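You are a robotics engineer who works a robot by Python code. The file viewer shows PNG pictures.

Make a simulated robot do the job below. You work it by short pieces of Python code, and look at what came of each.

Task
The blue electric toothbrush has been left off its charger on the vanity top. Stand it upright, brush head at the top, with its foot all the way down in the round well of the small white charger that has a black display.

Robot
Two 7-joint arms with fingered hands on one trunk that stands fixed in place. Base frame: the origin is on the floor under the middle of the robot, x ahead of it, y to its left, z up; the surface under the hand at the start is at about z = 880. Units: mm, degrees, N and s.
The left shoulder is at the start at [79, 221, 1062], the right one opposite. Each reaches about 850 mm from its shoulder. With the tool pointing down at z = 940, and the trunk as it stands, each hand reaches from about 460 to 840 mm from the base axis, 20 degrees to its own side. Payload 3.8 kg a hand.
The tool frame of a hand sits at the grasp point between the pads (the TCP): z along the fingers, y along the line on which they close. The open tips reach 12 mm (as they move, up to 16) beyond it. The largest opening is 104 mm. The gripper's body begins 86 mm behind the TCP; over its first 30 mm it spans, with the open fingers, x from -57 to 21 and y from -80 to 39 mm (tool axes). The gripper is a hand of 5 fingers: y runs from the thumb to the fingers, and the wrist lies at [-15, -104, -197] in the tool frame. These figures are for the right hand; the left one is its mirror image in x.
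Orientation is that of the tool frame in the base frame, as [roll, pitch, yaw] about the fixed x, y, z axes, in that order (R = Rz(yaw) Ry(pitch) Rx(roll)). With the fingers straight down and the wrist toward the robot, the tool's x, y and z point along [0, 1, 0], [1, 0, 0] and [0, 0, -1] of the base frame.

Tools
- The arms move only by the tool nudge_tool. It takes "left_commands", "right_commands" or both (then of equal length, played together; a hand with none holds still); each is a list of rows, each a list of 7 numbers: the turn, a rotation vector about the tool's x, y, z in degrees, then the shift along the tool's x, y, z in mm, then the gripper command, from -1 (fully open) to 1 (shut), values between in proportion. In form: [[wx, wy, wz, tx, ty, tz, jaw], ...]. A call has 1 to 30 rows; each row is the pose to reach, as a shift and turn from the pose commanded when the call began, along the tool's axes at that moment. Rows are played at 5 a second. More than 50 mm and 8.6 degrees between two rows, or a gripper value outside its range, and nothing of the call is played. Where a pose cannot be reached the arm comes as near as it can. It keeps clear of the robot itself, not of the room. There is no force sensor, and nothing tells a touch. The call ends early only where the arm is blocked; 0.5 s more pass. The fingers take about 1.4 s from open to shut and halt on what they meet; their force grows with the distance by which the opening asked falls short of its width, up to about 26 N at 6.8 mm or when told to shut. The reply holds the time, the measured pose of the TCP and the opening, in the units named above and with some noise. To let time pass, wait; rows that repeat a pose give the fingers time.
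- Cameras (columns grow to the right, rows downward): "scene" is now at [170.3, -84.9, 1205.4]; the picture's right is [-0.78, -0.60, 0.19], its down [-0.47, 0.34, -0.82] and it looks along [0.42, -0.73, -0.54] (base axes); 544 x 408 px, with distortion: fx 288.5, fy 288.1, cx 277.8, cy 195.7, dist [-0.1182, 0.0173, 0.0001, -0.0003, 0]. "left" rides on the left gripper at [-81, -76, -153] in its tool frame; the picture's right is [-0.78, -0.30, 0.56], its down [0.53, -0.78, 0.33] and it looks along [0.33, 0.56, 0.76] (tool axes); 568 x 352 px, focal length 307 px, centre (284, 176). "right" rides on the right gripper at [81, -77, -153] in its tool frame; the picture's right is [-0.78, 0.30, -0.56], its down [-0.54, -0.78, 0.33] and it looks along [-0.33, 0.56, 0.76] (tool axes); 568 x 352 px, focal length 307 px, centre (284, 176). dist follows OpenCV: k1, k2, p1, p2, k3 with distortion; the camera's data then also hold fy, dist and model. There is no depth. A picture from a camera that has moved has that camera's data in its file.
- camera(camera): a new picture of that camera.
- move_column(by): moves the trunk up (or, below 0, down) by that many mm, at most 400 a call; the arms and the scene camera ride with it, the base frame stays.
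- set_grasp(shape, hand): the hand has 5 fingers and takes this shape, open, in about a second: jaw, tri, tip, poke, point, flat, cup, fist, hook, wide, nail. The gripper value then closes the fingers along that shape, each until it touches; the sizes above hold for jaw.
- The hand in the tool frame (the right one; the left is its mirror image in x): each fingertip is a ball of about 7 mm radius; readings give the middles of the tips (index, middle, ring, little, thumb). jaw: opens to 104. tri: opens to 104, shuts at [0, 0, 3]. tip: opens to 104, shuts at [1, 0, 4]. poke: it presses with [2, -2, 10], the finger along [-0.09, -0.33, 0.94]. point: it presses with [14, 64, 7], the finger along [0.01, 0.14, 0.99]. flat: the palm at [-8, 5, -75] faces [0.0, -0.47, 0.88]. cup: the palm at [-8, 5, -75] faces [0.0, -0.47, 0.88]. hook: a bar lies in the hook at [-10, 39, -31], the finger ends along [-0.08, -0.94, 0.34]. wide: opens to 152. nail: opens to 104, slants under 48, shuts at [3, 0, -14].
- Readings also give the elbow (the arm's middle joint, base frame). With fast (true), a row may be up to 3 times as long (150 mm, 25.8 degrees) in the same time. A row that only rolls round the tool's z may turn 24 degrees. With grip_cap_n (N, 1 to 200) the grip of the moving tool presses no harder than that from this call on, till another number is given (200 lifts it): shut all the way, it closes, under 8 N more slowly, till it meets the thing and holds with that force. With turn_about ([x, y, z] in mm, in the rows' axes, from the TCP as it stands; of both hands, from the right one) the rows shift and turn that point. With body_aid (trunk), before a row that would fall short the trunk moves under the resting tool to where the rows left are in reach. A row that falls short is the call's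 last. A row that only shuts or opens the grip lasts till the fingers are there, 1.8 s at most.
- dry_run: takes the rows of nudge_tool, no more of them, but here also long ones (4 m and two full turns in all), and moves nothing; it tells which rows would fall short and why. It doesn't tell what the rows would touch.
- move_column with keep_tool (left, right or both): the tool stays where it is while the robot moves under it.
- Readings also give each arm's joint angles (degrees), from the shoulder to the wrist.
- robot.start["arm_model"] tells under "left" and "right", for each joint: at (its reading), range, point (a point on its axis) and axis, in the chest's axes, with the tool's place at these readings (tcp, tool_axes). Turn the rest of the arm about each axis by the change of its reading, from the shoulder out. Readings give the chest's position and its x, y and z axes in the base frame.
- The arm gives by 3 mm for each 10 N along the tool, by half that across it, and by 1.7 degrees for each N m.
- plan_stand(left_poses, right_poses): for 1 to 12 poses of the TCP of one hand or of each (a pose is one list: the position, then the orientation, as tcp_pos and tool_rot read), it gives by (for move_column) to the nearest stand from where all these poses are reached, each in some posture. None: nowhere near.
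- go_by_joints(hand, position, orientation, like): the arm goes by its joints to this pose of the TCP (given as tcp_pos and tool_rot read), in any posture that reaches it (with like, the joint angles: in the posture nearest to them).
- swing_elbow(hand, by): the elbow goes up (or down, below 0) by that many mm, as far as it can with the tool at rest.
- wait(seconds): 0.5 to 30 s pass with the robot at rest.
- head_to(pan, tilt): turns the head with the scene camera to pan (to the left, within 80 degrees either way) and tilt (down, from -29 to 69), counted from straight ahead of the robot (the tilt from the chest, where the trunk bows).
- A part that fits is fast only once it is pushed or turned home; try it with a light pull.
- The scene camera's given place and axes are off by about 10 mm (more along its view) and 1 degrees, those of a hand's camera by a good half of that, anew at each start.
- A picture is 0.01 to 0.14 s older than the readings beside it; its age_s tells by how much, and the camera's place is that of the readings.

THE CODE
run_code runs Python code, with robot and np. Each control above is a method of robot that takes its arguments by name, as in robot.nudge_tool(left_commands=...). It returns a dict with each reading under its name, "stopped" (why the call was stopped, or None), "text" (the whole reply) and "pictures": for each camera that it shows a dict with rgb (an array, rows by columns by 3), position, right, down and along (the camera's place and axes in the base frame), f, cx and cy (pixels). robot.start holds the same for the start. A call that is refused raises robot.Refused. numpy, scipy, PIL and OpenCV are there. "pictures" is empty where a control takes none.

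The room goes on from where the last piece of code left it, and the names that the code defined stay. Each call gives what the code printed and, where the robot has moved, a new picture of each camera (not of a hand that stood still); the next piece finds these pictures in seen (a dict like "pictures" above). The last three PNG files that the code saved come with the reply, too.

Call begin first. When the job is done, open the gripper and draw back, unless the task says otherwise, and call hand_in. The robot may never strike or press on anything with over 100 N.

Request:
begin()

```text
The code runs in /workdir/runs/start0.
t: 0.0
left_tcp_pos: [483.0, -4.7, 1160.5]
left_tool_rot: [180.0, 0.0, 90.0]
left_grip_width: 103.9
left_shape: jaw
left_fingertips: [[-6.3, 57.5, 3.6], [10.8, 58.9, 4.8], [28.0, 59.7, -0.6], [42.9, 56.7, -19.0], [-0.8, -59.2, 1.7]]
left_joint angles: [122.9, 16.3, -59.3, 93.0, 72.2, -115.2, 68.0]
left_elbow: [346.6, 280.9, 1168.1]
right_tcp_pos: [324.3, -435.9, 1123.6]
right_tool_rot: [179.9, 0.0, 90.0]
right_grip_width: 103.3
right_shape: jaw
right_fingertips: [[6.0, 58.0, 2.6], [-11.0, 58.8, 3.2], [-28.3, 58.9, 0.4], [-42.2, 57.0, -19.2], [-0.7, -59.8, 1.6]]
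right_joint angles: [-5.1, 78.6, 81.8, 117.4, 96.1, -115.2, 17.9]
right_elbow: [75.1, -515.0, 1033.7]
trunk travel left (down, up): [-150.0, 306.0]
chest position: [40.2, -0.3, 1072.1]
chest axes: [[0.97, 0.0004, -0.243], [-0.0004, 1.0, 0.0001], [0.243, 0.0, 0.97]]
head pan, tilt: [-53.3, 25.0]
at 0 s; pictures: scene, right, left
```

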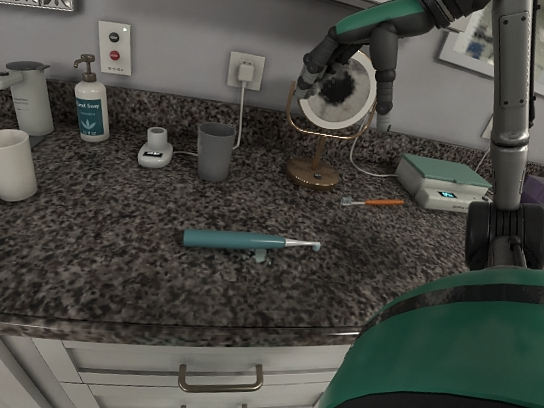

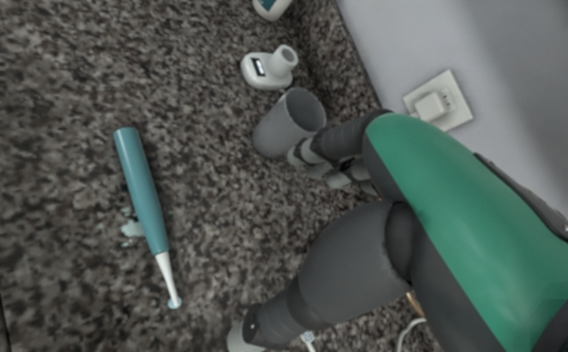

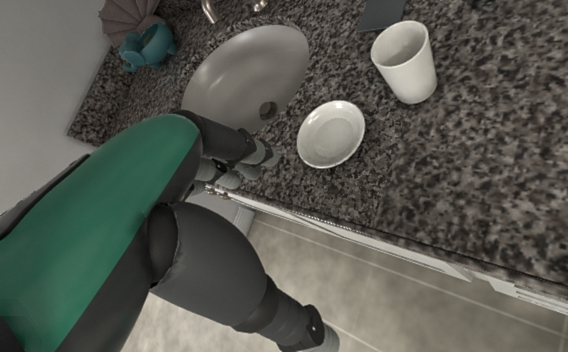

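```python
import pickle, numpy as np, cv2
from PIL import Image
print(robot.start.keys())
for k,v in robot.start.items():
    if k not in('pictures','text'): print(k,v)
for k,p in robot.start['pictures'].items():
    print(k,{a:(b if a!='rgb' else b.shape) for a,b in p.items()})
def save(p,name,s=2,box=None):
    im=p['rgb']
    if box: im=im[box[1]:box[3],box[0]:box[2]]
    Image.fromarray(im).resize((im.shape[1]*s,im.shape[0]*s),Image.BICUBIC).save(name)
save(robot.start['pictures']['scene'],'a.png',3)
save(robot.start['pictures']['right'],'b.png',3)
```

```text
dict_keys(['stopped', 'text', 't', 'left_tcp_pos', 'left_tool_rot', 'left_grip_width', 'left_shape', 'left_fingertips', 'left_joint angles', 'left_elbow', 'right_tcp_pos', 'right_tool_rot', 'right_grip_width', 'right_shape', 'right_fingertips', 'right_joint angles', 'right_elbow', 'trunk travel left (down, up)', 'chest position', 'chest axes', 'head pan, tilt', 'pictures', 'arm_model'])
stopped None
t 0.0
left_tcp_pos [483.0, -4.7, 1160.5]
left_tool_rot [180.0, 0.0, 90.0]
left_grip_width 103.9
left_shape jaw
left_fingertips [[-6.3, 57.5, 3.6], [10.8, 58.9, 4.8], [28.0, 59.7, -0.6], [42.9, 56.7, -19.0], [-0.8, -59.2, 1.7]]
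left_joint angles [122.9, 16.3, -59.3, 93.0, 72.2, -115.2, 68.0]
left_elbow [346.6, 280.9, 1168.1]
right_tcp_pos [324.3, -435.9, 1123.6]
right_tool_rot [179.9, 0.0, 90.0]
right_grip_width 103.3
right_shape jaw
right_fingertips [[6.0, 58.0, 2.6], [-11.0, 58.8, 3.2], [-28.3, 58.9, 0.4], [-42.2, 57.0, -19.2], [-0.7, -59.8, 1.6]]
right_joint angles [-5.1, 78.6, 81.8, 117.4, 96.1, -115.2, 17.9]
right_elbow [75.1, -515.0, 1033.7]
trunk travel left (down, up) [-150.0, 306.0]
chest position [40.2, -0.3, 1072.1]
chest axes [[0.97, 0.0004, -0.243], [-0.0004, 1.0, 0.0001], [0.243, 0.0, 0.97]]
head pan, tilt [-53.3, 25.0]
arm_model {'left': {'at': [122.87, 16.27, -59.31, 93.01, 72.15, -115.17, 67.98], 'range': [[-66.0, 170.0], [-23.0, 147.0], [-147.0, 147.0], [2.0, 144.0], [-164.0, 164.0], [-115.0, 115.0], [-172.0, 172.0]], 'point': [[39.7, 152.2, 0.2], [39.7, 221.2, 0.2], [110.3, 245.8, 45.8], [272.9, 278.6, 168.9], [284.3, 197.5, 241.0], [258.2, 10.4, 359.5], [300.9, 10.4, 324.9]], 'axis': [[0.0, -1.0, 0.0001], [-0.543, 0.0001, 0.8397], [-0.8061, -0.2801, -0.5212], [0.587, -0.4901, -0.6444], [0.1171, 0.839, -0.5314], [-0.5826, -0.3753, -0.7209], [-0.7777, -0.0002, 0.6286]], 'slides': [False, False, False, False, False, False, False], 'tcp': [407.4, -4.5, 193.5], 'tool_axes': [[-0.0004, 1.0, -0.0001], [0.9701, 0.0004, 0.2428], [0.2428, 0.0, -0.9701]]}, 'right': {'at': [-5.06, 78.57, 81.75, 117.45, 96.13, -115.17, 17.85], 'range': [[-66.0, 170.0], [-23.0, 147.0], [-147.0, 147.0], [2.0, 144.0], [-164.0, 164.0], [-115.0, 115.0], [-172.0, 172.0]], 'point': [[39.7, -152.0, 0.2], [39.7, -221.0, 0.2], [38.1, -306.9, -17.1], [41.3, -513.0, -29.2], [66.1, -512.3, 77.0], [113.0, -450.3, 286.0], [155.8, -450.3, 251.5]], 'axis': [[0.0, -1.0, 0.0001], [-0.9961, 0.0, 0.0879], [-0.0175, -0.9802,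 -0.1974], [-0.9735, -0.0284, 0.2271], [0.2105, 0.2778, 0.9373], [0.193, -0.9517, 0.2387], [0.7778, 0.0002, -0.6285]], 'slides': [False, False, False, False, False, False, False], 'tcp': [262.3, -435.3, 120.1], 'tool_axes': [[-0.0004, 1.0, -0.0002], [0.97, 0.0004, 0.243], [0.243, -0.0001, -0.97]]}}
scene {'position': array([ 170.3,  -84.9, 1205.4]), 'right': array([-0.7776, -0.5978,  0.1948]), 'down': array([-0.4651,  0.3385, -0.818 ]), 'along': array([ 0.423 , -0.7267, -0.5413]), 'f': 288.5, 'cx': 277.8, 'cy': 195.7, 'fy': 288.1, 'dist': array([-1.182e-01,  1.730e-02,  1.000e-04, -3.000e-04,  0.000e+00]), 'model': 'radial', 'age_s': 0.026, 'rgb': (408, 544, 3)}
right {'position': array([ 247.6, -354. , 1275. ]), 'right': array([ 0.297 , -0.776 ,  0.5564]), 'down': array([-0.7768, -0.5353, -0.3319]), 'along': array([ 0.5554, -0.3336, -0.7617]), 'f': 307.3, 'cx': 284.0, 'cy': 176.0, 'age_s': 0.048, 'rgb': (352, 568, 3)}
left {'position': array([ 406.2,  -86. , 1314. ]), 'right': array([-0.2948, -0.7769, -0.5562]), 'down': array([-0.778 ,  0.5332, -0.3323]), 'along': array([ 0.5548,  0.3348, -0.7617]), 'f': 307.3, 'cx': 284.0, 'cy': 176.0, 'age_s': 0.025, 'rgb': (352, 568, 3)}
at 0 s; pictures: a.png, b.png
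```

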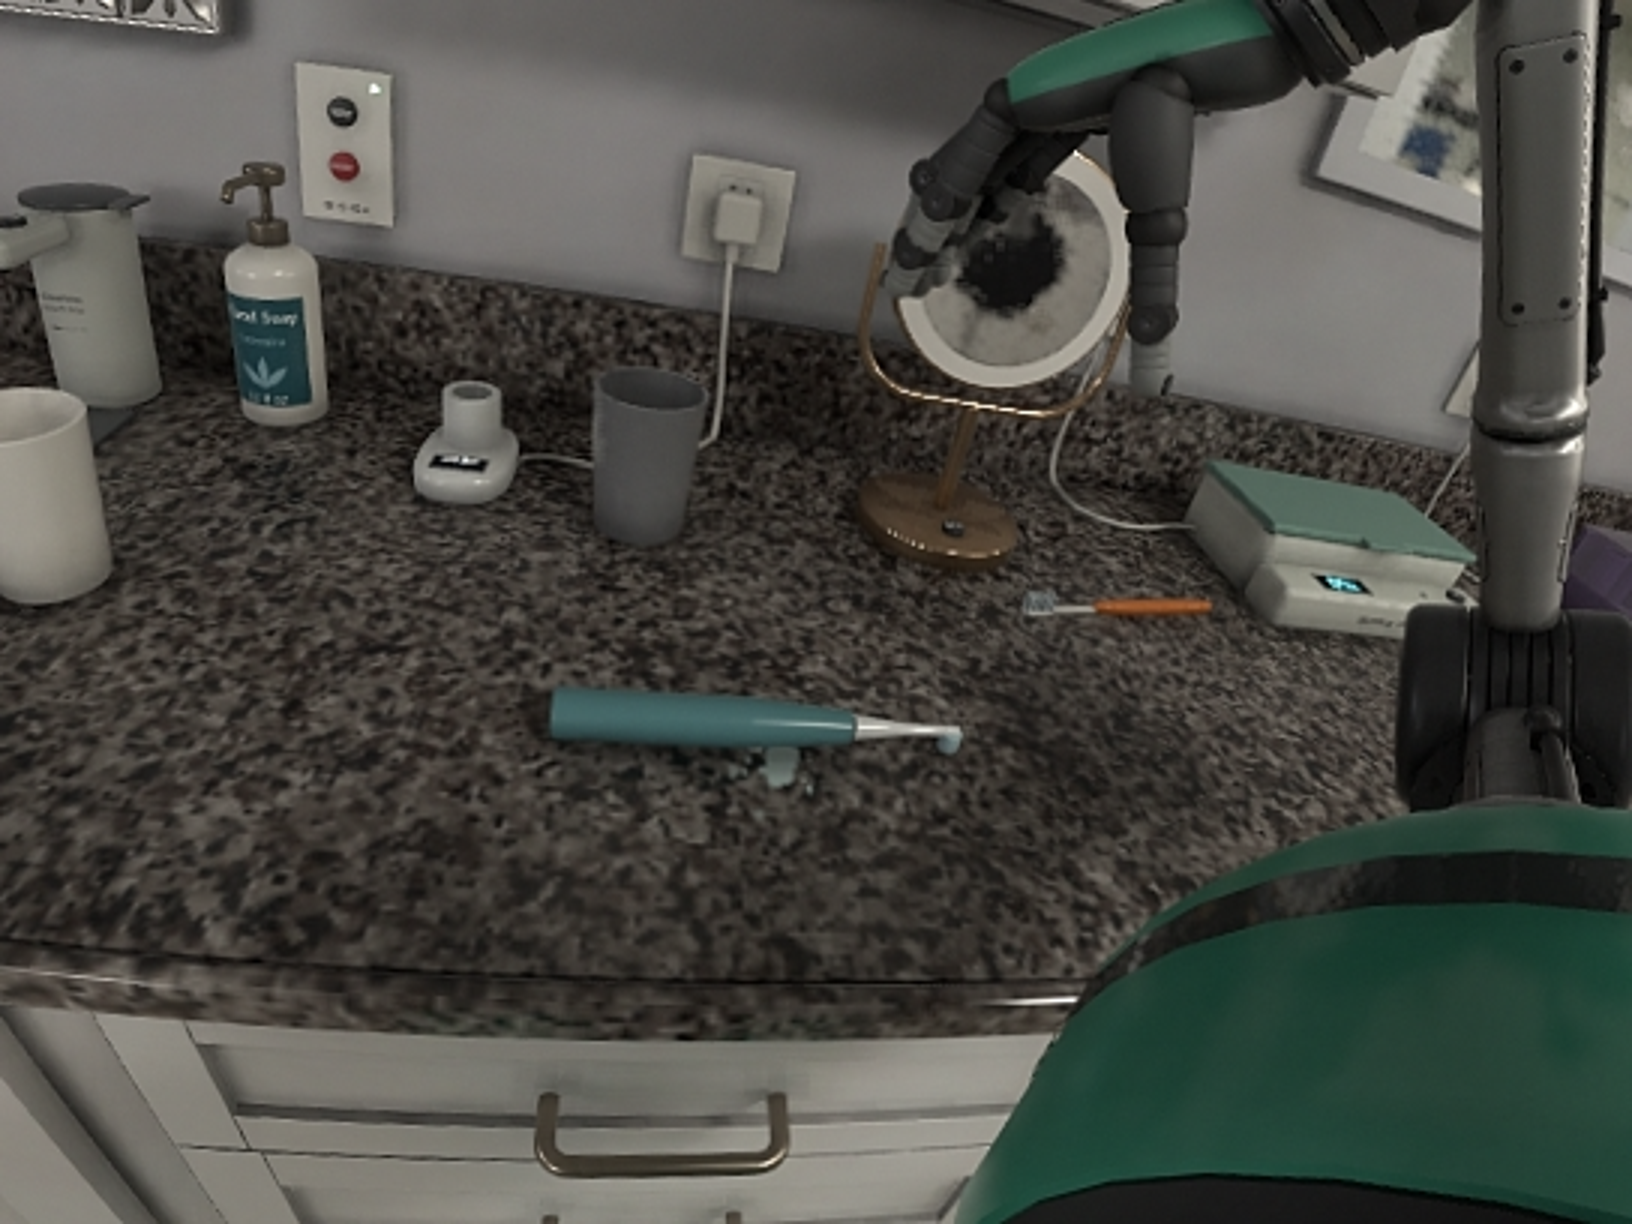

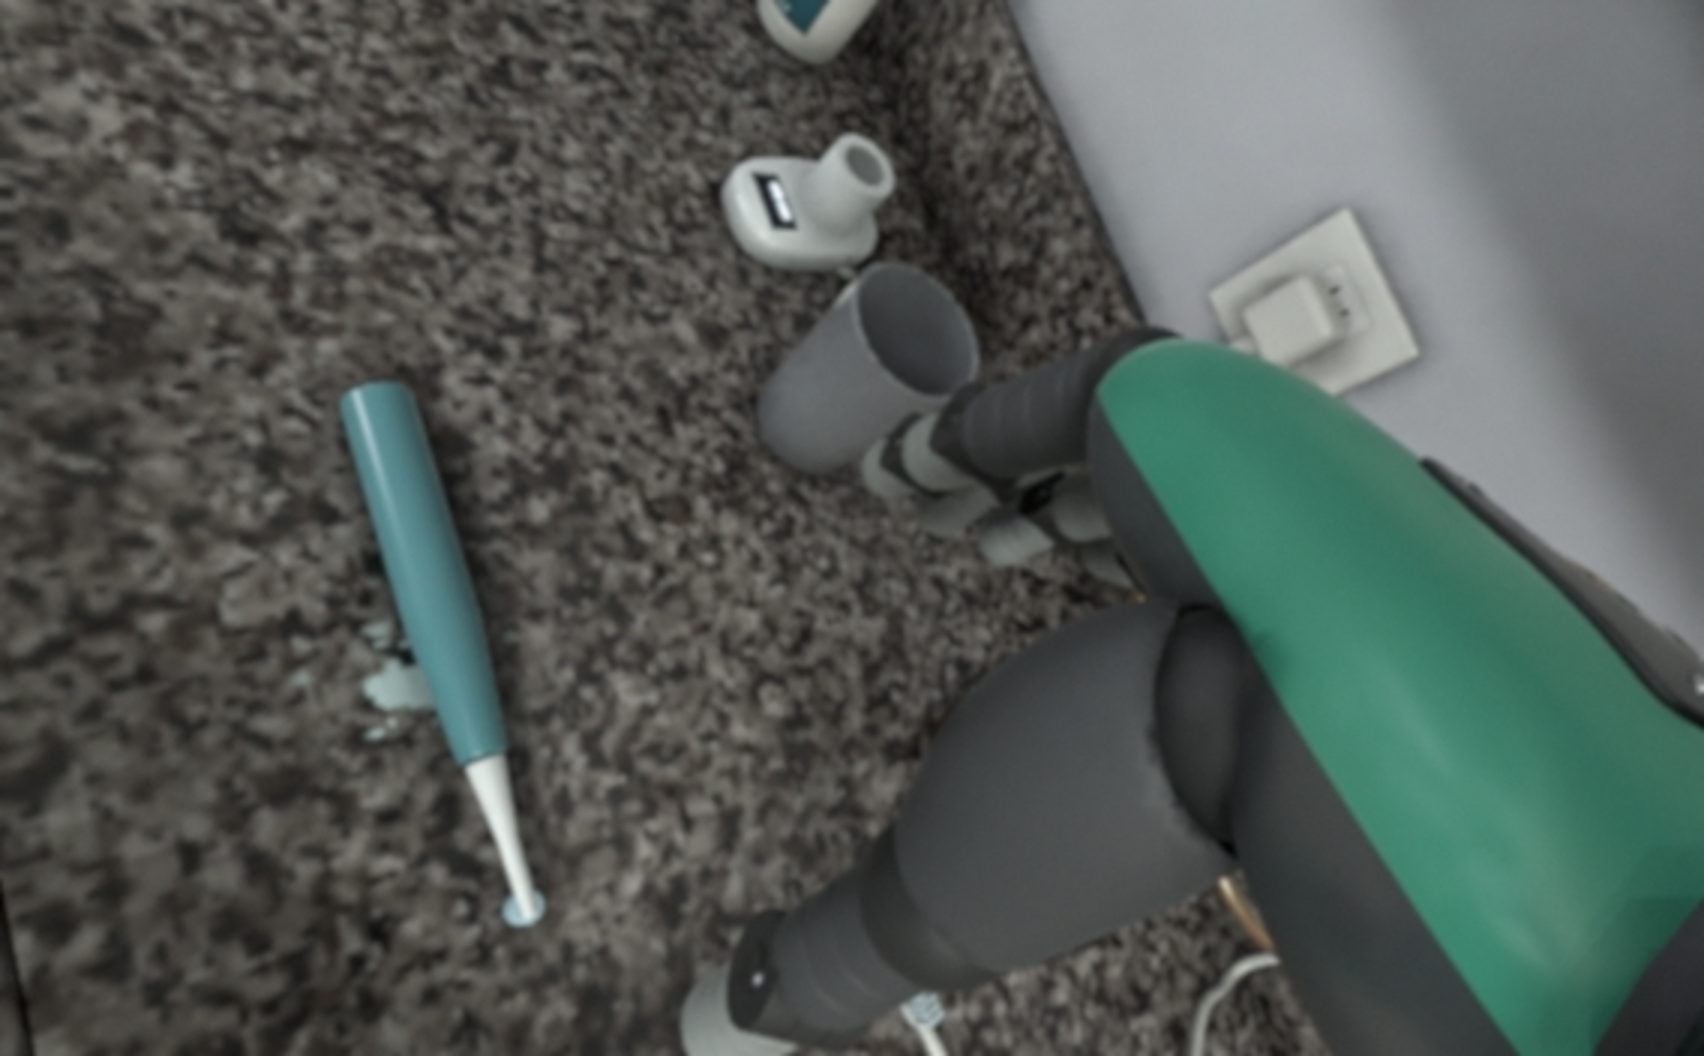

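```python
from scipy.spatial.transform import Rotation as Rot
def ray(p,u,v):
    fx=p['f']; fy=p.get('fy',fx)
    if 'dist' in p and p['dist'] is not None:
        K=np.array([[fx,0,p['cx']],[0,fy,p['cy']],[0,0,1]])
        xy=cv2.undistortPointsIter(np.array([[[u,v]]],float),K,np.array(p['dist']),None,None,(3,100,1e-9))[0,0]
    else: xy=np.array([(u-p['cx'])/fx,(v-p['cy'])/fy])
    d=xy[0]*np.array(p['right'])+xy[1]*np.array(p['down'])+np.array(p['along'])
    return np.array(p['position'],float),d/np.linalg.norm(d)
def proj(p,X):
    X=np.atleast_2d(X).astype(float)-p['position']
    c=np.stack([X@p['right'],X@p['down'],X@p['along']],1)
    x=c[:,0]/c[:,2];y=c[:,1]/c[:,2]
    if 'dist' in p and p['dist'] is not None:
        k1,k2,p1,p2,k3=p['dist'];r=x*x+y*y;f=1+k1*r+k2*r*r+k3*r**3
        x,y=x*f+2*p1*x*y+p2*(r+2*x*x),y*f+p1*(r+2*y*y)+2*p2*x*y
    return np.stack([x*p['f']+p['cx'],y*p.get('fy',p['f'])+p['cy']],1)
def onz(p,u,v,z):
    o,d=ray(p,u,v);return o+d*(z-o[2])/d[2]
def tri(obs):
    A=np.zeros((3,3));b=np.zeros(3);rs=[]
    for p,u,v in obs:
        o,d=ray(p,u,v);M=np.eye(3)-np.outer(d,d);A+=M;b+=M@o;rs.append((o,M))
    X=np.linalg.solve(A,b)
    return X,[round(float(np.linalg.norm(M@(X-o))),1) for o,M in rs]
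np.set_printoptions(precision=1,suppress=True)
S0=robot.start['pictures']['scene'];R0=robot.start['pictures']['right'];L0=robot.start['pictures']['left']
f=lambda a:(a+.5)/3-.5
for n,s,r in [('foot',(552,714),(377,392)),('neck',(857,727),(486,760)),('head',(952,735),(524,912)),('well',(472,390),(863,164)),('disp',(459,462),(776,201)),('cuptop',(652,389),(917,330)),('plug',(737,218),(1295,322)),('puddle',(781,767),(398,688)),('ohead',(1040,603),(925,1010))]:
    print(n,*tri([(S0,f(s[0]),f(s[1])),(R0,f(r[0]),f(r[1]))]))
for n,s in [('edge',(0,937)),('edge',(600,975)),('edge',(1080,978)),('soap',(285,415)),('wcup',(50,580)),('mirror',(940,535)),('back',(560,400)),('back',(820,440)),('box',(1270,620))]:
    print(n,onz(S0,f(s[0]),f(s[1]),880))
```

```text
foot [ 447.1 -297.8  882. ] [3.7, 3.7]
neck [ 331.5 -413.1  886.2] [4.6, 4.6]
head [ 290.1 -454.4  882.6] [2.9, 2.9]
well [ 709.3 -424.4  939.3] [2.5, 2.5]
disp [ 685.7 -397.5  897.3] [2.5, 2.5]
cuptop [ 578.  -477.2  980.4] [4.2, 4.2]
plug [ 667.  -639.  1067.8] [4.9, 4.9]
puddle [ 346.3 -370.7  871. ] [2.9, 2.9]
ohead [ 326.1 -665.9  862.9] [1.7, 1.7]
edge [476.4 -57.2 880. ]
edge [ 312.4 -219.4  880. ]
edge [ 161.7 -364.5  880. ]
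soap [ 850.8 -344.2  880. ]
wcup [ 711.3 -141.7  880. ]
mirror [ 418.7 -656.6  880. ]
back [ 768.1 -553.3  880. ]
back [ 586.  -709.2  880. ]
box [ 171.2 -792.3  880. ]
at 0 s; pictures: none, as the robot has not moved
```

```python
views=[]
for i,(pan,tilt) in enumerate([(-45,0),(-30,28),(0,25)]):
    r=robot.head_to(pan=pan,tilt=tilt)
    p=robot.camera(camera='scene')['pictures']['scene'];views.append(p)
    save(p,f'v{i}.png',2)
    print(p['position'],p['along'])
print(r['text'])
```

```text
[ 192.4  -74.4 1248.1] [ 0.7 -0.7 -0.2]
[ 195.3  -52.5 1193.4] [ 0.6 -0.4 -0.6]
[ 211.5   -0.  1195. ] [ 0.8  0.  -0.6]
t: 4.0
left_tcp_pos: [483.3, -4.8, 1160.1]
left_tool_rot: [180.0, 0.0, 90.0]
left_grip_width: 103.9
left_shape: jaw
left_fingertips: [[-6.3, 57.5, 3.6], [10.8, 58.9, 4.8], [28.0, 59.7, -0.6], [42.9, 56.7, -19.0], [-0.8, -59.2, 1.7]]
left_joint angles: [122.8, 16.3, -59.3, 93.0, 72.1, -115.1, 68.0]
left_elbow: [346.6, 280.9, 1168.1]
right_tcp_pos: [324.3, -436.1, 1123.2]
right_tool_rot: [179.9, 0.0, 90.0]
right_grip_width: 103.3
right_shape: jaw
right_fingertips: [[6.0, 58.0, 2.6], [-11.0, 58.8, 3.2], [-28.3, 58.9, 0.4], [-42.2, 57.0, -19.2], [-0.7, -59.8, 1.6]]
right_joint angles: [-5.1, 78.5, 81.7, 117.5, 96.1, -115.1, 17.8]
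right_elbow: [75.1, -515.0, 1033.7]
trunk travel left (down, up): [-150.0, 306.0]
chest position: [40.1, -0.3, 1072.1]
chest axes: [[0.97, 0.0, -0.2429], [0.0, 1.0, 0.0001], [0.2429, -0.0001, 0.97]]
head pan, tilt: [0.1, 25.0]
at 4 s; pictures: scene, v0.png, v1.png, v2.png
```

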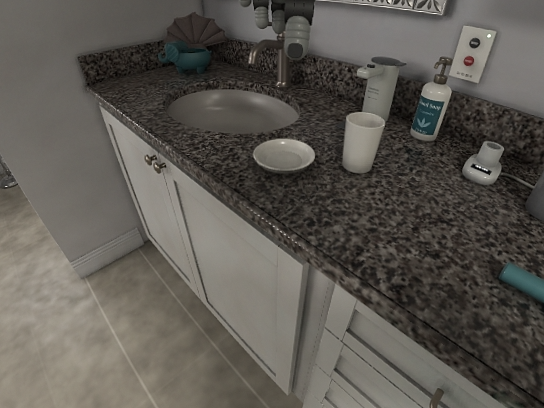

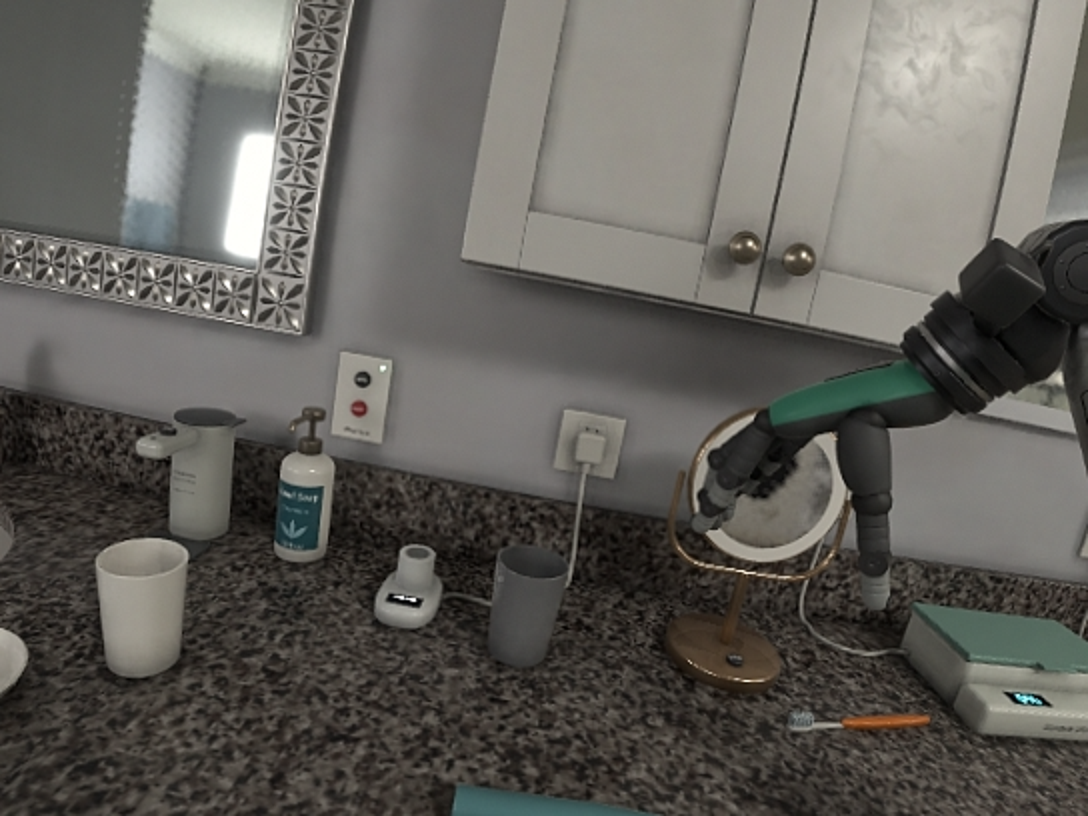

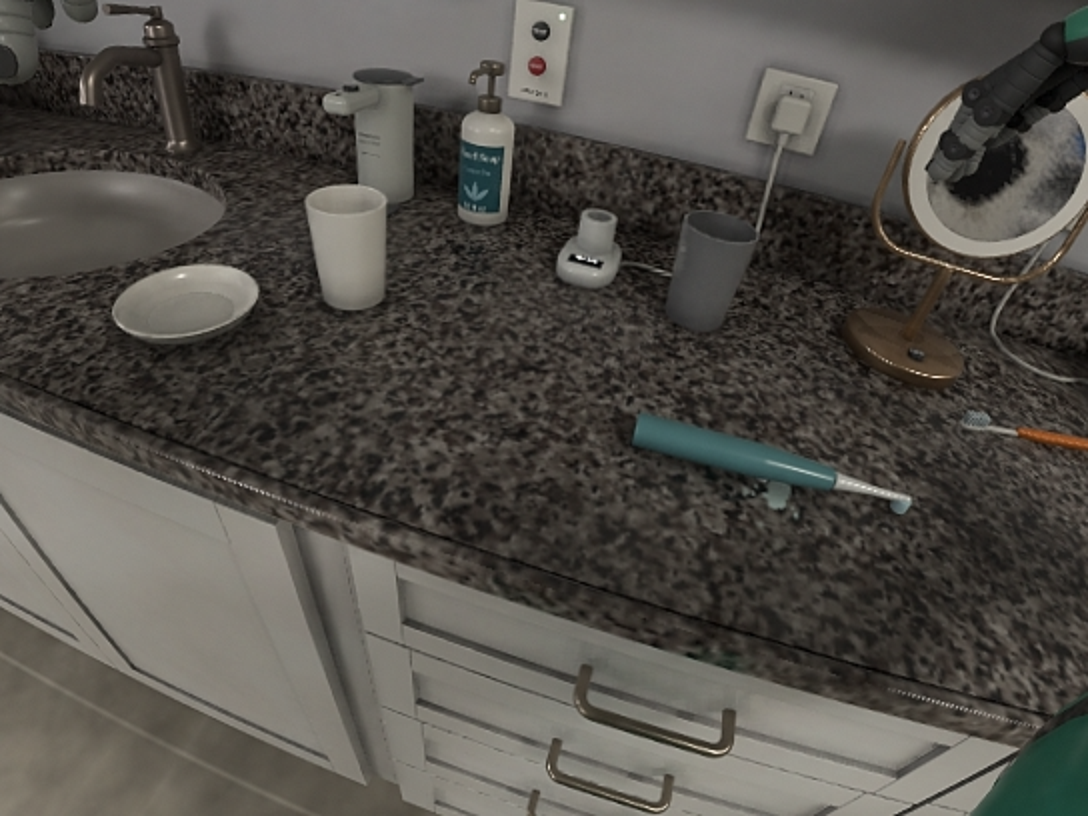

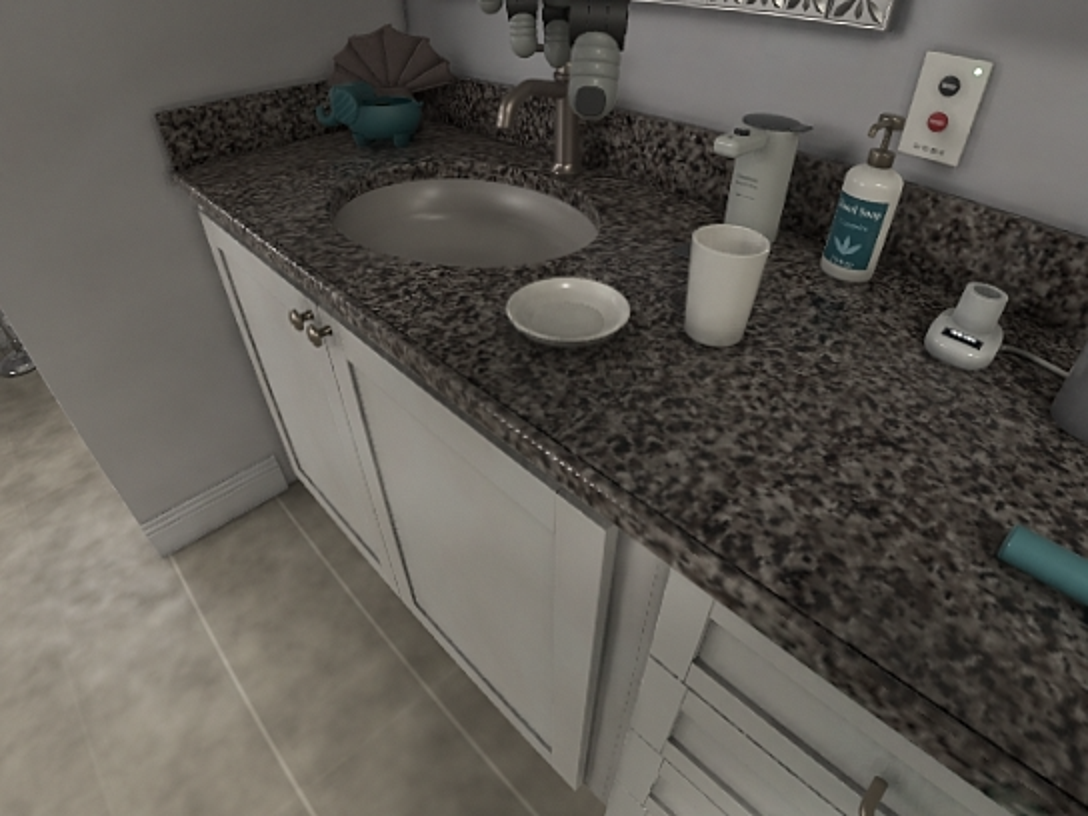

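```python
from scipy.optimize import least_squares
AM=robot.start['arm_model']
def chest(r): return np.array(r['chest position'],float),np.array(r['chest axes'],float).T
def fk(hand,q,ch,pts=False):
    m=AM[hand];R=np.eye(3);t=np.zeros(3);P=[]
    for i in range(7):
        a=np.array(m['axis'][i]);a=a/np.linalg.norm(a);p=np.array(m['point'][i])
        P.append(R@p+t)
        Ri=Rot.from_rotvec(a*np.radians(q[i]-m['at'][i])).as_matrix()
        t=R@(p-Ri@p)+t;R=R@Ri
    tc=R@np.array(m['tcp'])+t;Rt=R@np.array(m['tool_axes']).T
    c,C=ch
    if pts: return C@tc+c,C@Rt,np.array([C@p+c for p in P])
    return C@tc+c,C@Rt
def ik(hand,pos,R,ch,q0,w=0.01):
    rg=np.array(AM[hand]['range'])
    def res(q):
        p,Rq=fk(hand,q,ch)
        return np.r_[p-pos,200*Rot.from_matrix(R.T@Rq).as_rotvec(),w*(q-q0)]
    s=least_squares(res,np.clip(q0,rg[:,0]+1,rg[:,1]-1),bounds=(rg[:,0],rg[:,1]),max_nfev=80)
    return s.x,np.linalg.norm(s.fun[:6])
def rpy(R): return Rot.from_matrix(R).as_euler('xyz',degrees=True)
def Rm(e): return Rot.from_euler('xyz',e,degrees=True).as_matrix()
def frame(x,z):
    x=np.array(x,float);x/=np.linalg.norm(x);z=np.array(z,float);z-=x*(x@z);z/=np.linalg.norm(z)
    return np.stack([x,np.cross(z,x),z],1)
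ch=chest(r)
print(fk('right',r['right_joint angles'],ch,True))
hd=np.array([-.707,-.707,0]);G=np.array([385,-360,888.])
def pose(p,R): return list(map(float,p))+list(map(float,rpy(R)))
def az(a,el=0): return np.array([np.cos(np.radians(a))*np.cos(np.radians(el)),np.sin(np.radians(a))*np.cos(np.radians(el)),np.sin(np.radians(el))])
W=np.array([709,-424,1010.])
def ps(**k):
    try:
        o=robot.plan_stand(**k);return o['text']
    except Exception as e: return str(e)
print('pickB',ps(right_poses=[pose(G,frame(hd,[0,0,-1]))]))
print('pickC',ps(right_poses=[pose(G,frame(-hd,[0,0,-1]))]))
print('pickA',ps(left_poses=[pose(G,frame(-hd,[0,0,-1]))]))
for a in(-60,-40,-20,0,20):
    print(a,'A',ps(left_poses=[pose(W,frame([0,0,-1],az(a)))]))
    print(a,'B',ps(right_poses=[pose(W,frame([0,0,1],az(a)))]))
    print(a,'C',ps(right_poses=[pose(W,frame([0,0,-1],az(a)))]))
```

```text
(array([ 324. , -435.6, 1124.3]), array([[-0.,  1., -0.],
       [ 1.,  0., -0.],
       [-0., -0., -1.]]), array([[  78.7, -152.3, 1062.6],
       [  78.7, -221.3, 1062.6],
       [  72.9, -307.2, 1046.1],
       [  73. , -513.3, 1033.3],
       [ 123. , -512.6, 1130.3],
       [ 219.5, -450.7, 1321.5],
       [ 252.6, -450.7, 1277.6]]))
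pickB by: 0.0
pickC by: 100.0
pickA by: None
code4:42: UserWarning: Gimbal lock detected. Setting third angle to zero since it is not possible to uniquely determine all angles.
  print(a,'A',ps(left_poses=[pose(W,frame([0,0,-1],az(a)))]))
-60 A by: None
code4:43: UserWarning: Gimbal lock detected. Setting third angle to zero since it is not possible to uniquely determine all angles.
  print(a,'B',ps(right_poses=[pose(W,frame([0,0,1],az(a)))]))
-60 B by: -100.0
code4:44: UserWarning: Gimbal lock detected. Setting third angle to zero since it is not possible to uniquely determine all angles.
  print(a,'C',ps(right_poses=[pose(W,frame([0,0,-1],az(a)))]))
-60 C by: 0.0
-40 A by: None
-40 B by: -100.0
-40 C by: 0.0
-20 A by: None
-20 B by: 0.0
-20 C by: 0.0
0 A by: None
0 B by: 0.0
0 C by: -100.0
20 A by: None
20 B by: 0.0
20 C by: -100.0
at 4 s; pictures: scene
```

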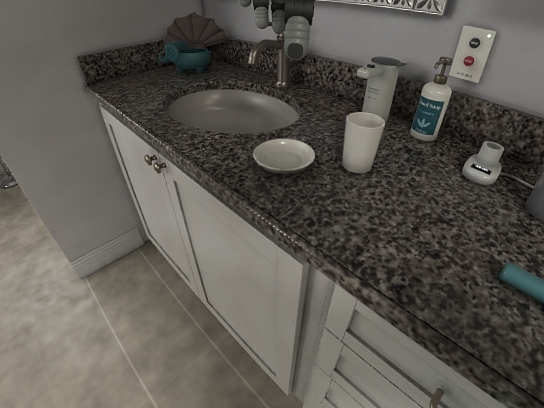

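```python
import warnings;warnings.filterwarnings('ignore')
rng=np.random.default_rng(0)
def sols(hand,p,R,ch,n=25):
    rg=np.array(AM[hand]['range']);out=[]
    for i in range(n):
        q,e=ik(hand,p,R,ch,rng.uniform(rg[:,0],rg[:,1]),w=0.002)
        if e<1: out.append(q)
    out.sort(key=lambda q:(np.sign(q[5]),q[2]))
    for q in out:
        P=fk(hand,q,ch,True)[2];print(q.round(0),'elb',P[3].round(0),'wr',P[5].round(0))
    return out
print('pick');a=sols('right',G,frame(hd,[0,0,-1]),ch)
print('prepick');a=sols('right',G+[0,0,120],frame(hd,[0,0,-1]),ch)
for a_ in(-20,-35):
    print('ins',a_);b=sols('right',W,frame([0,0,1],az(a_)),ch,16)
```

```text
pick
[  74.   80.  -52.  101.  122. -112. -106.] elb [ 154. -504. 1039.] wr [ 469. -423. 1085.]
[ -25.  104.   36.  101.  133. -100. -115.] elb [ 151. -501. 1114.] wr [ 469. -423. 1085.]
[ -42.  100.   56.  101.  129. -104. -112.] elb [ 150. -504. 1091.] wr [ 469. -423. 1085.]
[ 128.  -23.  113.  101. -126. -107.  154.] elb [ 338. -132. 1166.] wr [ 469. -423. 1085.]
[ 130.  -22.  115.  101. -127. -106.  155.] elb [ 337. -135. 1173.] wr [ 469. -423. 1085.]
[ 152.   77. -140.  101.  -48.  101.   66.] elb [ 151. -502. 1108.] wr [ 470. -423. 1085.]
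[ 133.   80. -118.  101.  -51.  105.   69.] elb [ 151. -505. 1086.] wr [ 470. -423. 1085.]
[ -9. 144. -10. 101. -12.  82.  34.] elb [ 195. -399. 1265.] wr [ 470. -423. 1085.]
[-23. 104.  33. 101. -46. 100.  65.] elb [ 151. -500. 1118.] wr [ 470. -423. 1085.]
[-40. 100.  53. 101. -50. 103.  68.] elb [ 150. -504. 1094.] wr [ 470. -423. 1085.]
[128. -23. 113. 101.  54. 107. -26.] elb [ 338. -132. 1166.] wr [ 469. -423. 1085.]
[128. -23. 113. 101.  54. 107. -26.] elb [ 338. -132. 1166.] wr [ 469. -423. 1085.]
[132. -21. 117. 101.  51. 105. -24.] elb [ 334. -139. 1182.] wr [ 469. -423. 1085.]
[137. -19. 123. 101.  48. 101. -21.] elb [ 326. -151. 1204.] wr [ 469. -423. 1085.]
[149.  -9. 136. 101.  36.  92. -11.] elb [ 302. -194. 1252.] wr [ 469. -423. 1085.]
prepick
[ 157.   74. -129.   95.  141. -115. -105.] elb [ 156. -495. 1134.] wr [ 469. -423. 1205.]
[ 157.   74. -129.   95.  141. -115. -105.] elb [ 156. -495. 1134.] wr [ 469. -423. 1205.]
[ 147.  -20.  117.   95. -141. -115.  162.] elb [ 295. -147. 1246.] wr [ 469. -423. 1205.]
[ 157.   74. -129.   95.  -39.  115.   75.] elb [ 156. -495. 1134.] wr [ 470. -423. 1205.]
[ 157.   74. -129.   95.  -39.  115.   75.] elb [ 156. -495. 1134.] wr [ 470. -423. 1205.]
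[ 157.   74. -129.   95.  -39.  115.   75.] elb [ 156. -495. 1134.] wr [ 470. -423. 1205.]
[  3. 147.  -8.  95.  -9.  99.  38.] elb [ 155. -384. 1295.] wr [ 470. -423. 1205.]
[ -7. 112.  30.  95. -34. 111.  69.] elb [ 148. -486. 1170.] wr [ 470. -423. 1205.]
[-17. 108.  43.  95. -38. 114.  73.] elb [ 153. -493. 1145.] wr [ 470. -423. 1205.]
[-23. 106.  51.  95. -39. 115.  75.] elb [ 156. -495. 1134.] wr [ 470. -423. 1205.]
[147. -20. 117.  95.  39. 115. -18.] elb [ 296. -147. 1246.] wr [ 469. -423. 1205.]
[153. -17. 124.  95.  35. 111. -13.] elb [ 280. -162. 1268.] wr [ 469. -423. 1205.]
[156. -15. 127.  95.  33. 110. -11.] elb [ 272. -170. 1277.] wr [ 469. -423. 1205.]
ins -20
[ 115.   49. -117.   88.    9.  -94. -162.] elb [ 290. -423. 1091.] wr [ 559. -258.  995.]
[  99.   51.  -94.   88.   -2.  -94. -172.] elb [ 283. -431. 1042.] wr [ 559. -258.  995.]
[ 72.  47. -56.  88. -22. -91. 172.] elb [ 273. -416.  960.] wr [ 559. -258.  995.]
[ 51. -11.  17.  88. -79. -47. 136.] elb [ 276. -172.  851.] wr [ 559. -258.  995.]
[ 52. -14.  19.  88. -81. -45. 135.] elb [ 277. -162.  855.] wr [ 559. -258.  995.]
[ 54. -18.  24.  88. -85. -41. 135.] elb [ 280. -145.  863.] wr [ 559. -258.  995.]
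[ 54. -18.  24.  88. -85. -41. 135.] elb [ 280. -143.  864.] wr [ 559. -258.  995.]
[ 57. -23.  31.  88. -91. -36. 135.] elb [ 284. -121.  878.] wr [ 559. -258.  995.]
[ 53.  27. -21.  88. 134.  78. -26.] elb [ 266. -345.  873.] wr [ 559. -258.  995.]
[ 50.  -5.  11.  88. 106.  53. -42.] elb [ 273. -200.  844.] wr [ 559. -258.  995.]
[ 55. -20.  26.  88.  93.  39. -45.] elb [ 281. -135.  869.] wr [ 559. -258.  995.]
[ 57. -23.  31.  88.  89.  36. -45.] elb [ 284. -121.  878.] wr [ 559. -258.  995.]
[ 57. -23.  31.  88.  89.  36. -45.] elb [ 284. -121.  878.] wr [ 559. -258.  995.]
[ 57. -23.  31.  88.  89.  36. -45.] elb [ 284. -121.  878.] wr [ 559. -258.  995.]
ins -35
[ 108.   38. -108.   73.   12. -105. -166.] elb [ 326. -379. 1070.] wr [ 607. -225.  995.]
[ 102.   39.  -99.   73.    4. -106. -170.] elb [ 323. -383. 1051.] wr [ 607. -225.  995.]
[ 68.  28. -41.  73. -42. -97. 164.] elb [ 308. -343.  926.] wr [ 607. -225.  995.]
[ 59.  12. -15.  73. -66. -84. 155.] elb [ 303. -275.  881.] wr [ 607. -225.  995.]
[ 58.   6.  -7.  73. -74. -78. 153.] elb [ 302. -248.  874.] wr [ 607. -225.  995.]
[ 58.   3.  -3.  73. -78. -76. 152.] elb [ 302. -235.  873.] wr [ 607. -225.  995.]
[ 59. -11.  14.  73. -96. -64. 151.] elb [ 303. -174.  880.] wr [ 607. -225.  995.]
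[ 60. -13.  17.  73. -99. -62. 152.] elb [ 304. -164.  883.] wr [ 607. -225.  995.]
[ -60.  147.   52.   73.   28. -102. -156.] elb [ 332. -361. 1114.] wr [ 607. -225.  995.]
[ -60.  147.   52.   73.   28. -102. -156.] elb [ 332. -361. 1114.] wr [ 607. -225.  995.]
[ 127.   26. -143.   73. -139.   98.   31.] elb [ 336. -335. 1146.] wr [ 607. -225.  995.]
[ 112.   37. -115.   73. -163.  105.   18.] elb [ 328. -374. 1086.] wr [ 607. -225.  995.]
[ 67.  27. -37.  73. 135.  96. -17.] elb [ 307. -336.  919.] wr [ 607. -225.  995.]
[ -61.  147.   52.   73. -152.  102.   24.] elb [ 332. -361. 1114.] wr [ 607. -225.  995.]
at 4 s; pictures: none, as the robot has not moved
```

```python
r=robot.move_column(by=100)
print(r['text'])
r=robot.head_to(pan=-40,tilt=32)
ch=chest(r)
def solsb(p,R,n=30):
    rg=np.array(AM['right']['range']);out=[]
    for i in range(n):
        q0=rng.uniform(rg[:,0],rg[:,1]);q0[5]=-90;q0[1]=60;q0[6]=-120
        q,e=ik('right',p,R,ch,q0,w=0.002)
        if e<1 and q[5]<0: out.append(q)
    out.sort(key=lambda q:q[2])
    for q in out[::2]:
        P=fk('right',q,ch,True)[2];print(q.round(0),'elb',P[3].round(0),'wr',P[5].round(0))
print('pick');solsb(G,frame(hd,[0,0,-1]))
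print('prepick');solsb(G+[0,0,120],frame(hd,[0,0,-1]))
print('ins');solsb(W,frame([0,0,1],az(-30)))
```

```text
t: 5.8
left_tcp_pos: [483.6, -5.3, 1258.6]
left_tool_rot: [-179.8, -0.2, 90.0]
left_grip_width: 103.9
left_shape: jaw
left_fingertips: [[-6.3, 57.5, 3.6], [10.8, 58.9, 4.8], [28.0, 59.7, -0.6], [42.9, 56.7, -19.0], [-0.8, -59.2, 1.7]]
left_joint angles: [109.9, 13.2, -55.9, 87.8, 63.4, -115.1, 61.6]
left_elbow: [319.4, 264.5, 1251.2]
right_tcp_pos: [325.7, -436.5, 1223.5]
right_tool_rot: [-179.8, -0.1, 90.1]
right_grip_width: 103.3
right_shape: jaw
right_fingertips: [[6.0, 58.0, 2.6], [-11.0, 58.8, 3.2], [-28.3, 58.9, 0.4], [-42.2, 57.0, -19.2], [-0.7, -59.8, 1.6]]
right_joint angles: [16.9, 77.4, 49.6, 115.5, 89.2, -115.0, 17.4]
right_elbow: [68.6, -508.8, 1134.5]
trunk travel left (down, up): [-250.0, 206.0]
chest position: [4.3, 0.1, 1176.0]
chest axes: [[0.9933, 0.0001, -0.1157], [0.0, 1.0, 0.0003], [0.1157, -0.0002, 0.9933]]
head pan, tilt: [0.1, 25.0]
pick
[ 107.   71. -117.   90.  126.  -92. -122.] elb [ 161. -490. 1179.] wr [ 469. -423. 1085.]
[  92.   73.  -98.   90.  121.  -95. -120.] elb [ 156. -492. 1159.] wr [ 469. -423. 1085.]
[  79.   73.  -82.   90.  117.  -98. -118.] elb [ 152. -492. 1141.] wr [ 469. -423. 1085.]
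[  74.   73.  -77.   90.  116. -100. -117.] elb [ 151. -491. 1135.] wr [ 469. -423. 1085.]
[  57.   70.  -55.   90.  110. -105. -115.] elb [ 147. -487. 1107.] wr [ 469. -423. 1085.]
[  43.   65.  -36.   90.  104. -111. -113.] elb [ 145. -478. 1075.] wr [ 469. -423. 1085.]
[  38.   61.  -27.   90.   99. -115. -112.] elb [ 145. -470. 1054.] wr [ 469. -423. 1085.]
[  38.   61.  -27.   90.   99. -115. -112.] elb [ 145. -470. 1054.] wr [ 469. -423. 1085.]
[  38.   61.  -27.   90.   99. -115. -112.] elb [ 145. -470. 1054.] wr [ 469. -423. 1085.]
[ -65.  110.   52.   90.  129.  -89. -124.] elb [ 165. -487. 1195.] wr [ 469. -423. 1085.]
prepick
[  96.   74.  -84.   92.  125. -110. -109.] elb [ 149. -494. 1174.] wr [ 469. -423. 1205.]
[  85.   74.  -71.   92.  123. -113. -108.] elb [ 151. -494. 1160.] wr [ 469. -423. 1205.]
[  76.   73.  -60.   92.  120. -115. -106.] elb [ 153. -492. 1147.] wr [ 469. -423. 1205.]
[  76.   73.  -60.   92.  120. -115. -106.] elb [ 153. -492. 1147.] wr [ 469. -423. 1205.]
[  76.   73.  -60.   92.  120. -115. -106.] elb [ 153. -492. 1147.] wr [ 469. -423. 1205.]
[  76.   73.  -60.   92.  120. -115. -106.] elb [ 153. -492. 1147.] wr [ 469. -423. 1205.]
[  76.   73.  -60.   92.  120. -115. -106.] elb [ 153. -492. 1147.] wr [ 469. -423. 1205.]
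[ -32.  116.   29.   92.  142.  -97. -122.] elb [ 150. -477. 1267.] wr [ 469. -423. 1205.]
[ -66.  106.   74.   92.  129. -107. -112.] elb [ 148. -494. 1197.] wr [ 469. -423. 1205.]
[ 115.  -22.  106.   92. -120. -115.  157.] elb [ 313. -137. 1251.] wr [ 469. -423. 1205.]
ins
[ 101.   21. -140.   56.   35.  -88. -145.] elb [ 322. -310. 1170.] wr [ 590. -235.  995.]
[  92.   28. -117.   56.   15.  -92. -154.] elb [ 310. -336. 1135.] wr [ 590. -235.  995.]
[  85.   30. -104.   56.    4.  -93. -159.] elb [ 303. -343. 1113.] wr [ 590. -235.  995.]
[  78.   31.  -89.   56.   -8.  -93. -164.] elb [ 295. -346. 1088.] wr [ 590. -235.  995.]
[  77.   31.  -86.   56.  -10.  -93. -165.] elb [ 293. -346. 1084.] wr [ 590. -235.  995.]
[  73.   30.  -78.   56.  -16.  -92. -168.] elb [ 289. -344. 1070.] wr [ 590. -235.  995.]
[  72.   30.  -76.   56.  -18.  -92. -169.] elb [ 288. -343. 1067.] wr [ 590. -235.  995.]
[  69.   30.  -71.   56.  -22.  -91. -171.] elb [ 285. -341. 1059.] wr [ 590. -235.  995.]
[  68.   29.  -68.   56.  -25.  -90. -172.] elb [ 283. -339. 1053.] wr [ 590. -235.  995.]
[  68.   29.  -68.   56.  -25.  -90. -172.] elb [ 283. -339. 1053.] wr [ 590. -235.  995.]
[  68.   29.  -68.   56.  -25.  -90. -172.] elb [ 283. -339. 1053.] wr [ 590. -235.  995.]
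[  98.  -21.  133.   56.  120.  -51. -136.] elb [ 323. -136. 1160.] wr [ 590. -235.  995.]
[ 102.  -17.  144.   56.  108.  -56. -133.] elb [ 328. -153. 1176.] wr [ 590. -235.  995.]
at 7 s; pictures: scene, right, left
```

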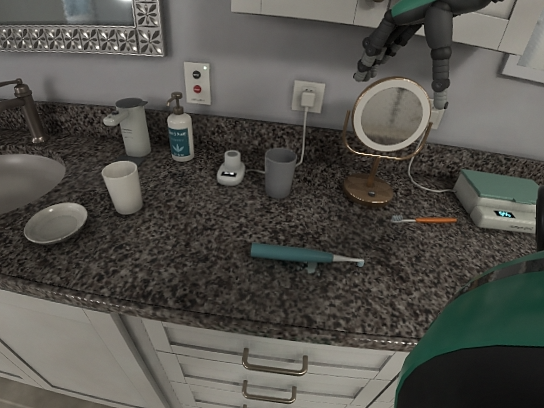

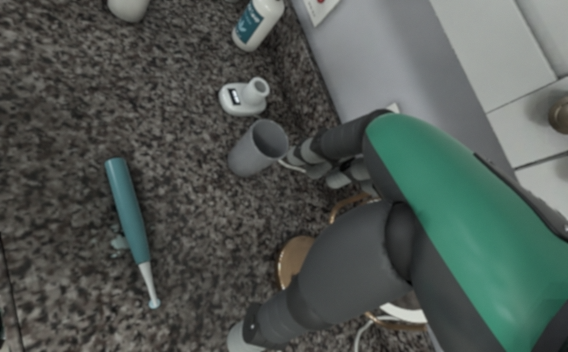

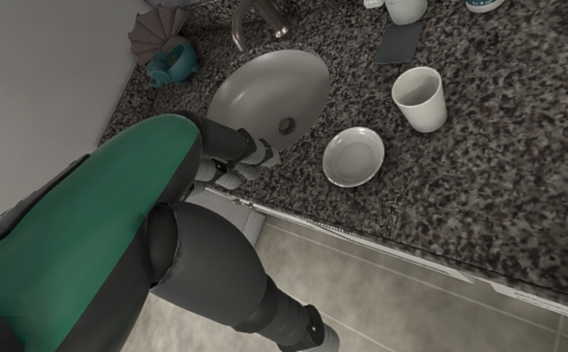

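```python
DB=[]
st={'right':[np.array(r['right_tcp_pos'],float),Rm(r['right_tool_rot']),-1.],'left':[np.array(r['left_tcp_pos'],float),Rm(r['left_tool_rot']),-1.]}
last=r
def rows_to(hand,wps,step=25,astep=5,jaw=None,hold=1):
    p0,R0_,j=st[hand]; j=j if jaw is None else jaw
    rows=[];pa,Ra=p0,R0_
    for pb,Rb in wps:
        pb=np.array(pb,float);w=Rot.from_matrix(Ra.T@Rb).as_rotvec()
        n=max(1,int(np.ceil(max(np.linalg.norm(pb-pa)/step,np.degrees(np.linalg.norm(w))/astep))))
        for k in range(1,n+1):
            rows.append((pa+(pb-pa)*k/n,Ra@Rot.from_rotvec(w*k/n).as_matrix(),j))
        pa,Ra=pb,Rb
    return rows+[rows[-1]]*hold
def rel(hand,rows):
    p0,R0_,_=st[hand]
    return [[*map(float,np.degrees(Rot.from_matrix(R0_.T@R).as_rotvec())),*map(float,R0_.T@(p-p0)),float(j)] for p,R,j in rows]
def show(r,hand='right'):
    p=np.array(r[hand+'_tcp_pos']);R=Rm(r[hand+'_tool_rot'])
    print('t',r['t'],'stop',r['stopped'],'p',p,'dp',p-st[hand][0],'dR',np.degrees(Rot.from_matrix(R@st[hand][1].T).as_rotvec()).round(2),'w',r[hand+'_grip_width'],'q',r[hand+'_joint angles'],'el',r[hand+'_elbow'])
def move(wps,hand='right',step=25,astep=5,jaw=None,hold=1,quiet=False,**kw):
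    global last
    rows=rows_to(hand,wps,step,astep,jaw,hold)
    while rows:
        c,rows=rows[:30],rows[30:]
        r=robot.nudge_tool(**{hand+'_commands':rel(hand,c)},**kw);last=r
        st[hand]=list(c[-1])
        err=np.linalg.norm(np.array(r[hand+'_tcp_pos'])-c[-1][0])
        if r['stopped'] or err>8:
            print('!!',r['text']);show(r,hand)
            st[hand]=[np.array(r[hand+'_tcp_pos'],float),Rm(r[hand+'_tool_rot']),c[-1][2]]
            raise RuntimeError('stopped')
    if not quiet: show(r,hand)
    return r
def dry(wps,hand='right',step=60,astep=12):
    o=robot.dry_run(**{hand+'_commands':rel(hand,rows_to(hand,wps,step,astep,None,0))});print(o['text'])
def snap(tag,cams=('right',)):
    out=[]
    for c in cams:
        o=robot.camera(camera=c);p=dict(o['pictures'][c]);p['tag']=tag;p['cam']=c
        p['rd']={k:v for k,v in (o if 'right_tcp_pos' in o else last).items() if k not in('pictures','text')}
        DB.append(p);out.append(p)
    return out[0] if len(out)==1 else out
def yawd(y): return Rm([180,0,y])
wps=[([370,-390,1130],yawd(110)),([385,-360,1060],yawd(150)),([385,-360,1030],yawd(190)),([385,-360,1000],yawd(225))]
dry(wps)
o=robot.camera(camera='right');print(o.keys(),o['text'])
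```

```text
every row is in reach
right fingertips at the last pose, as now bent (base frame): [[340.0, -323.0, 998.0], [351.0, -310.0, 997.0], [363.0, -298.0, 1001.0], [375.0, -289.0, 1020.0], [427.0, -401.0, 999.0]]
dict_keys(['stopped', 'text', 'taken', 'pictures']) taken
at 7 s; pictures: scene
```

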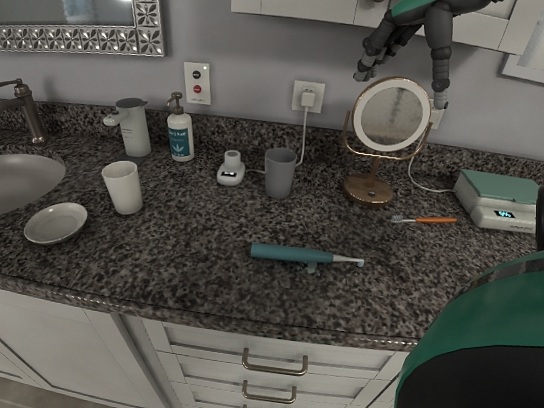

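```python
snap('c0',('right','scene'))
ims=[]
for i,w in enumerate([([370,-390,1130],yawd(90)),([400,-370,1060],yawd(100)),([385,-360,1060],yawd(140))]):
    move([w]);robot.wait(seconds=0.5);p=snap(f'c{i+1}');save(p,f'v{i}.png',2)
```

```text
t 8.8 stop None p [ 369.1 -389.3 1130.8] dp [-0.9  0.7  0.8] dR [0.1 0.1 0.1] w 103.5 q [6.9, 67.7, 42.9, 127.8, 78.4, -104.2, 22.0] el [61.6, -498.3, 1085.9]
t 10.7 stop None p [ 398.  -371.4 1060.7] dp [-2.  -1.4  0.7] dR [-0.2 -0.2 -0.3] w 103.5 q [1.2, 62.3, 35.7, 128.3, 73.6, -93.2, 12.1] el [57.4, -488.4, 1053.6]
t 13.3 stop None p [ 386.6 -359.3 1060.1] dp [1.6 0.7 0.1] dR [-0.4  0.  -0.2] w 103.5 q [6.7, 65.0, 31.1, 117.0, 97.7, -95.4, -26.5] el [68.0, -491.8, 1063.0]
at 14 s; pictures: scene, right, v0.png, v1.png, v2.png
```

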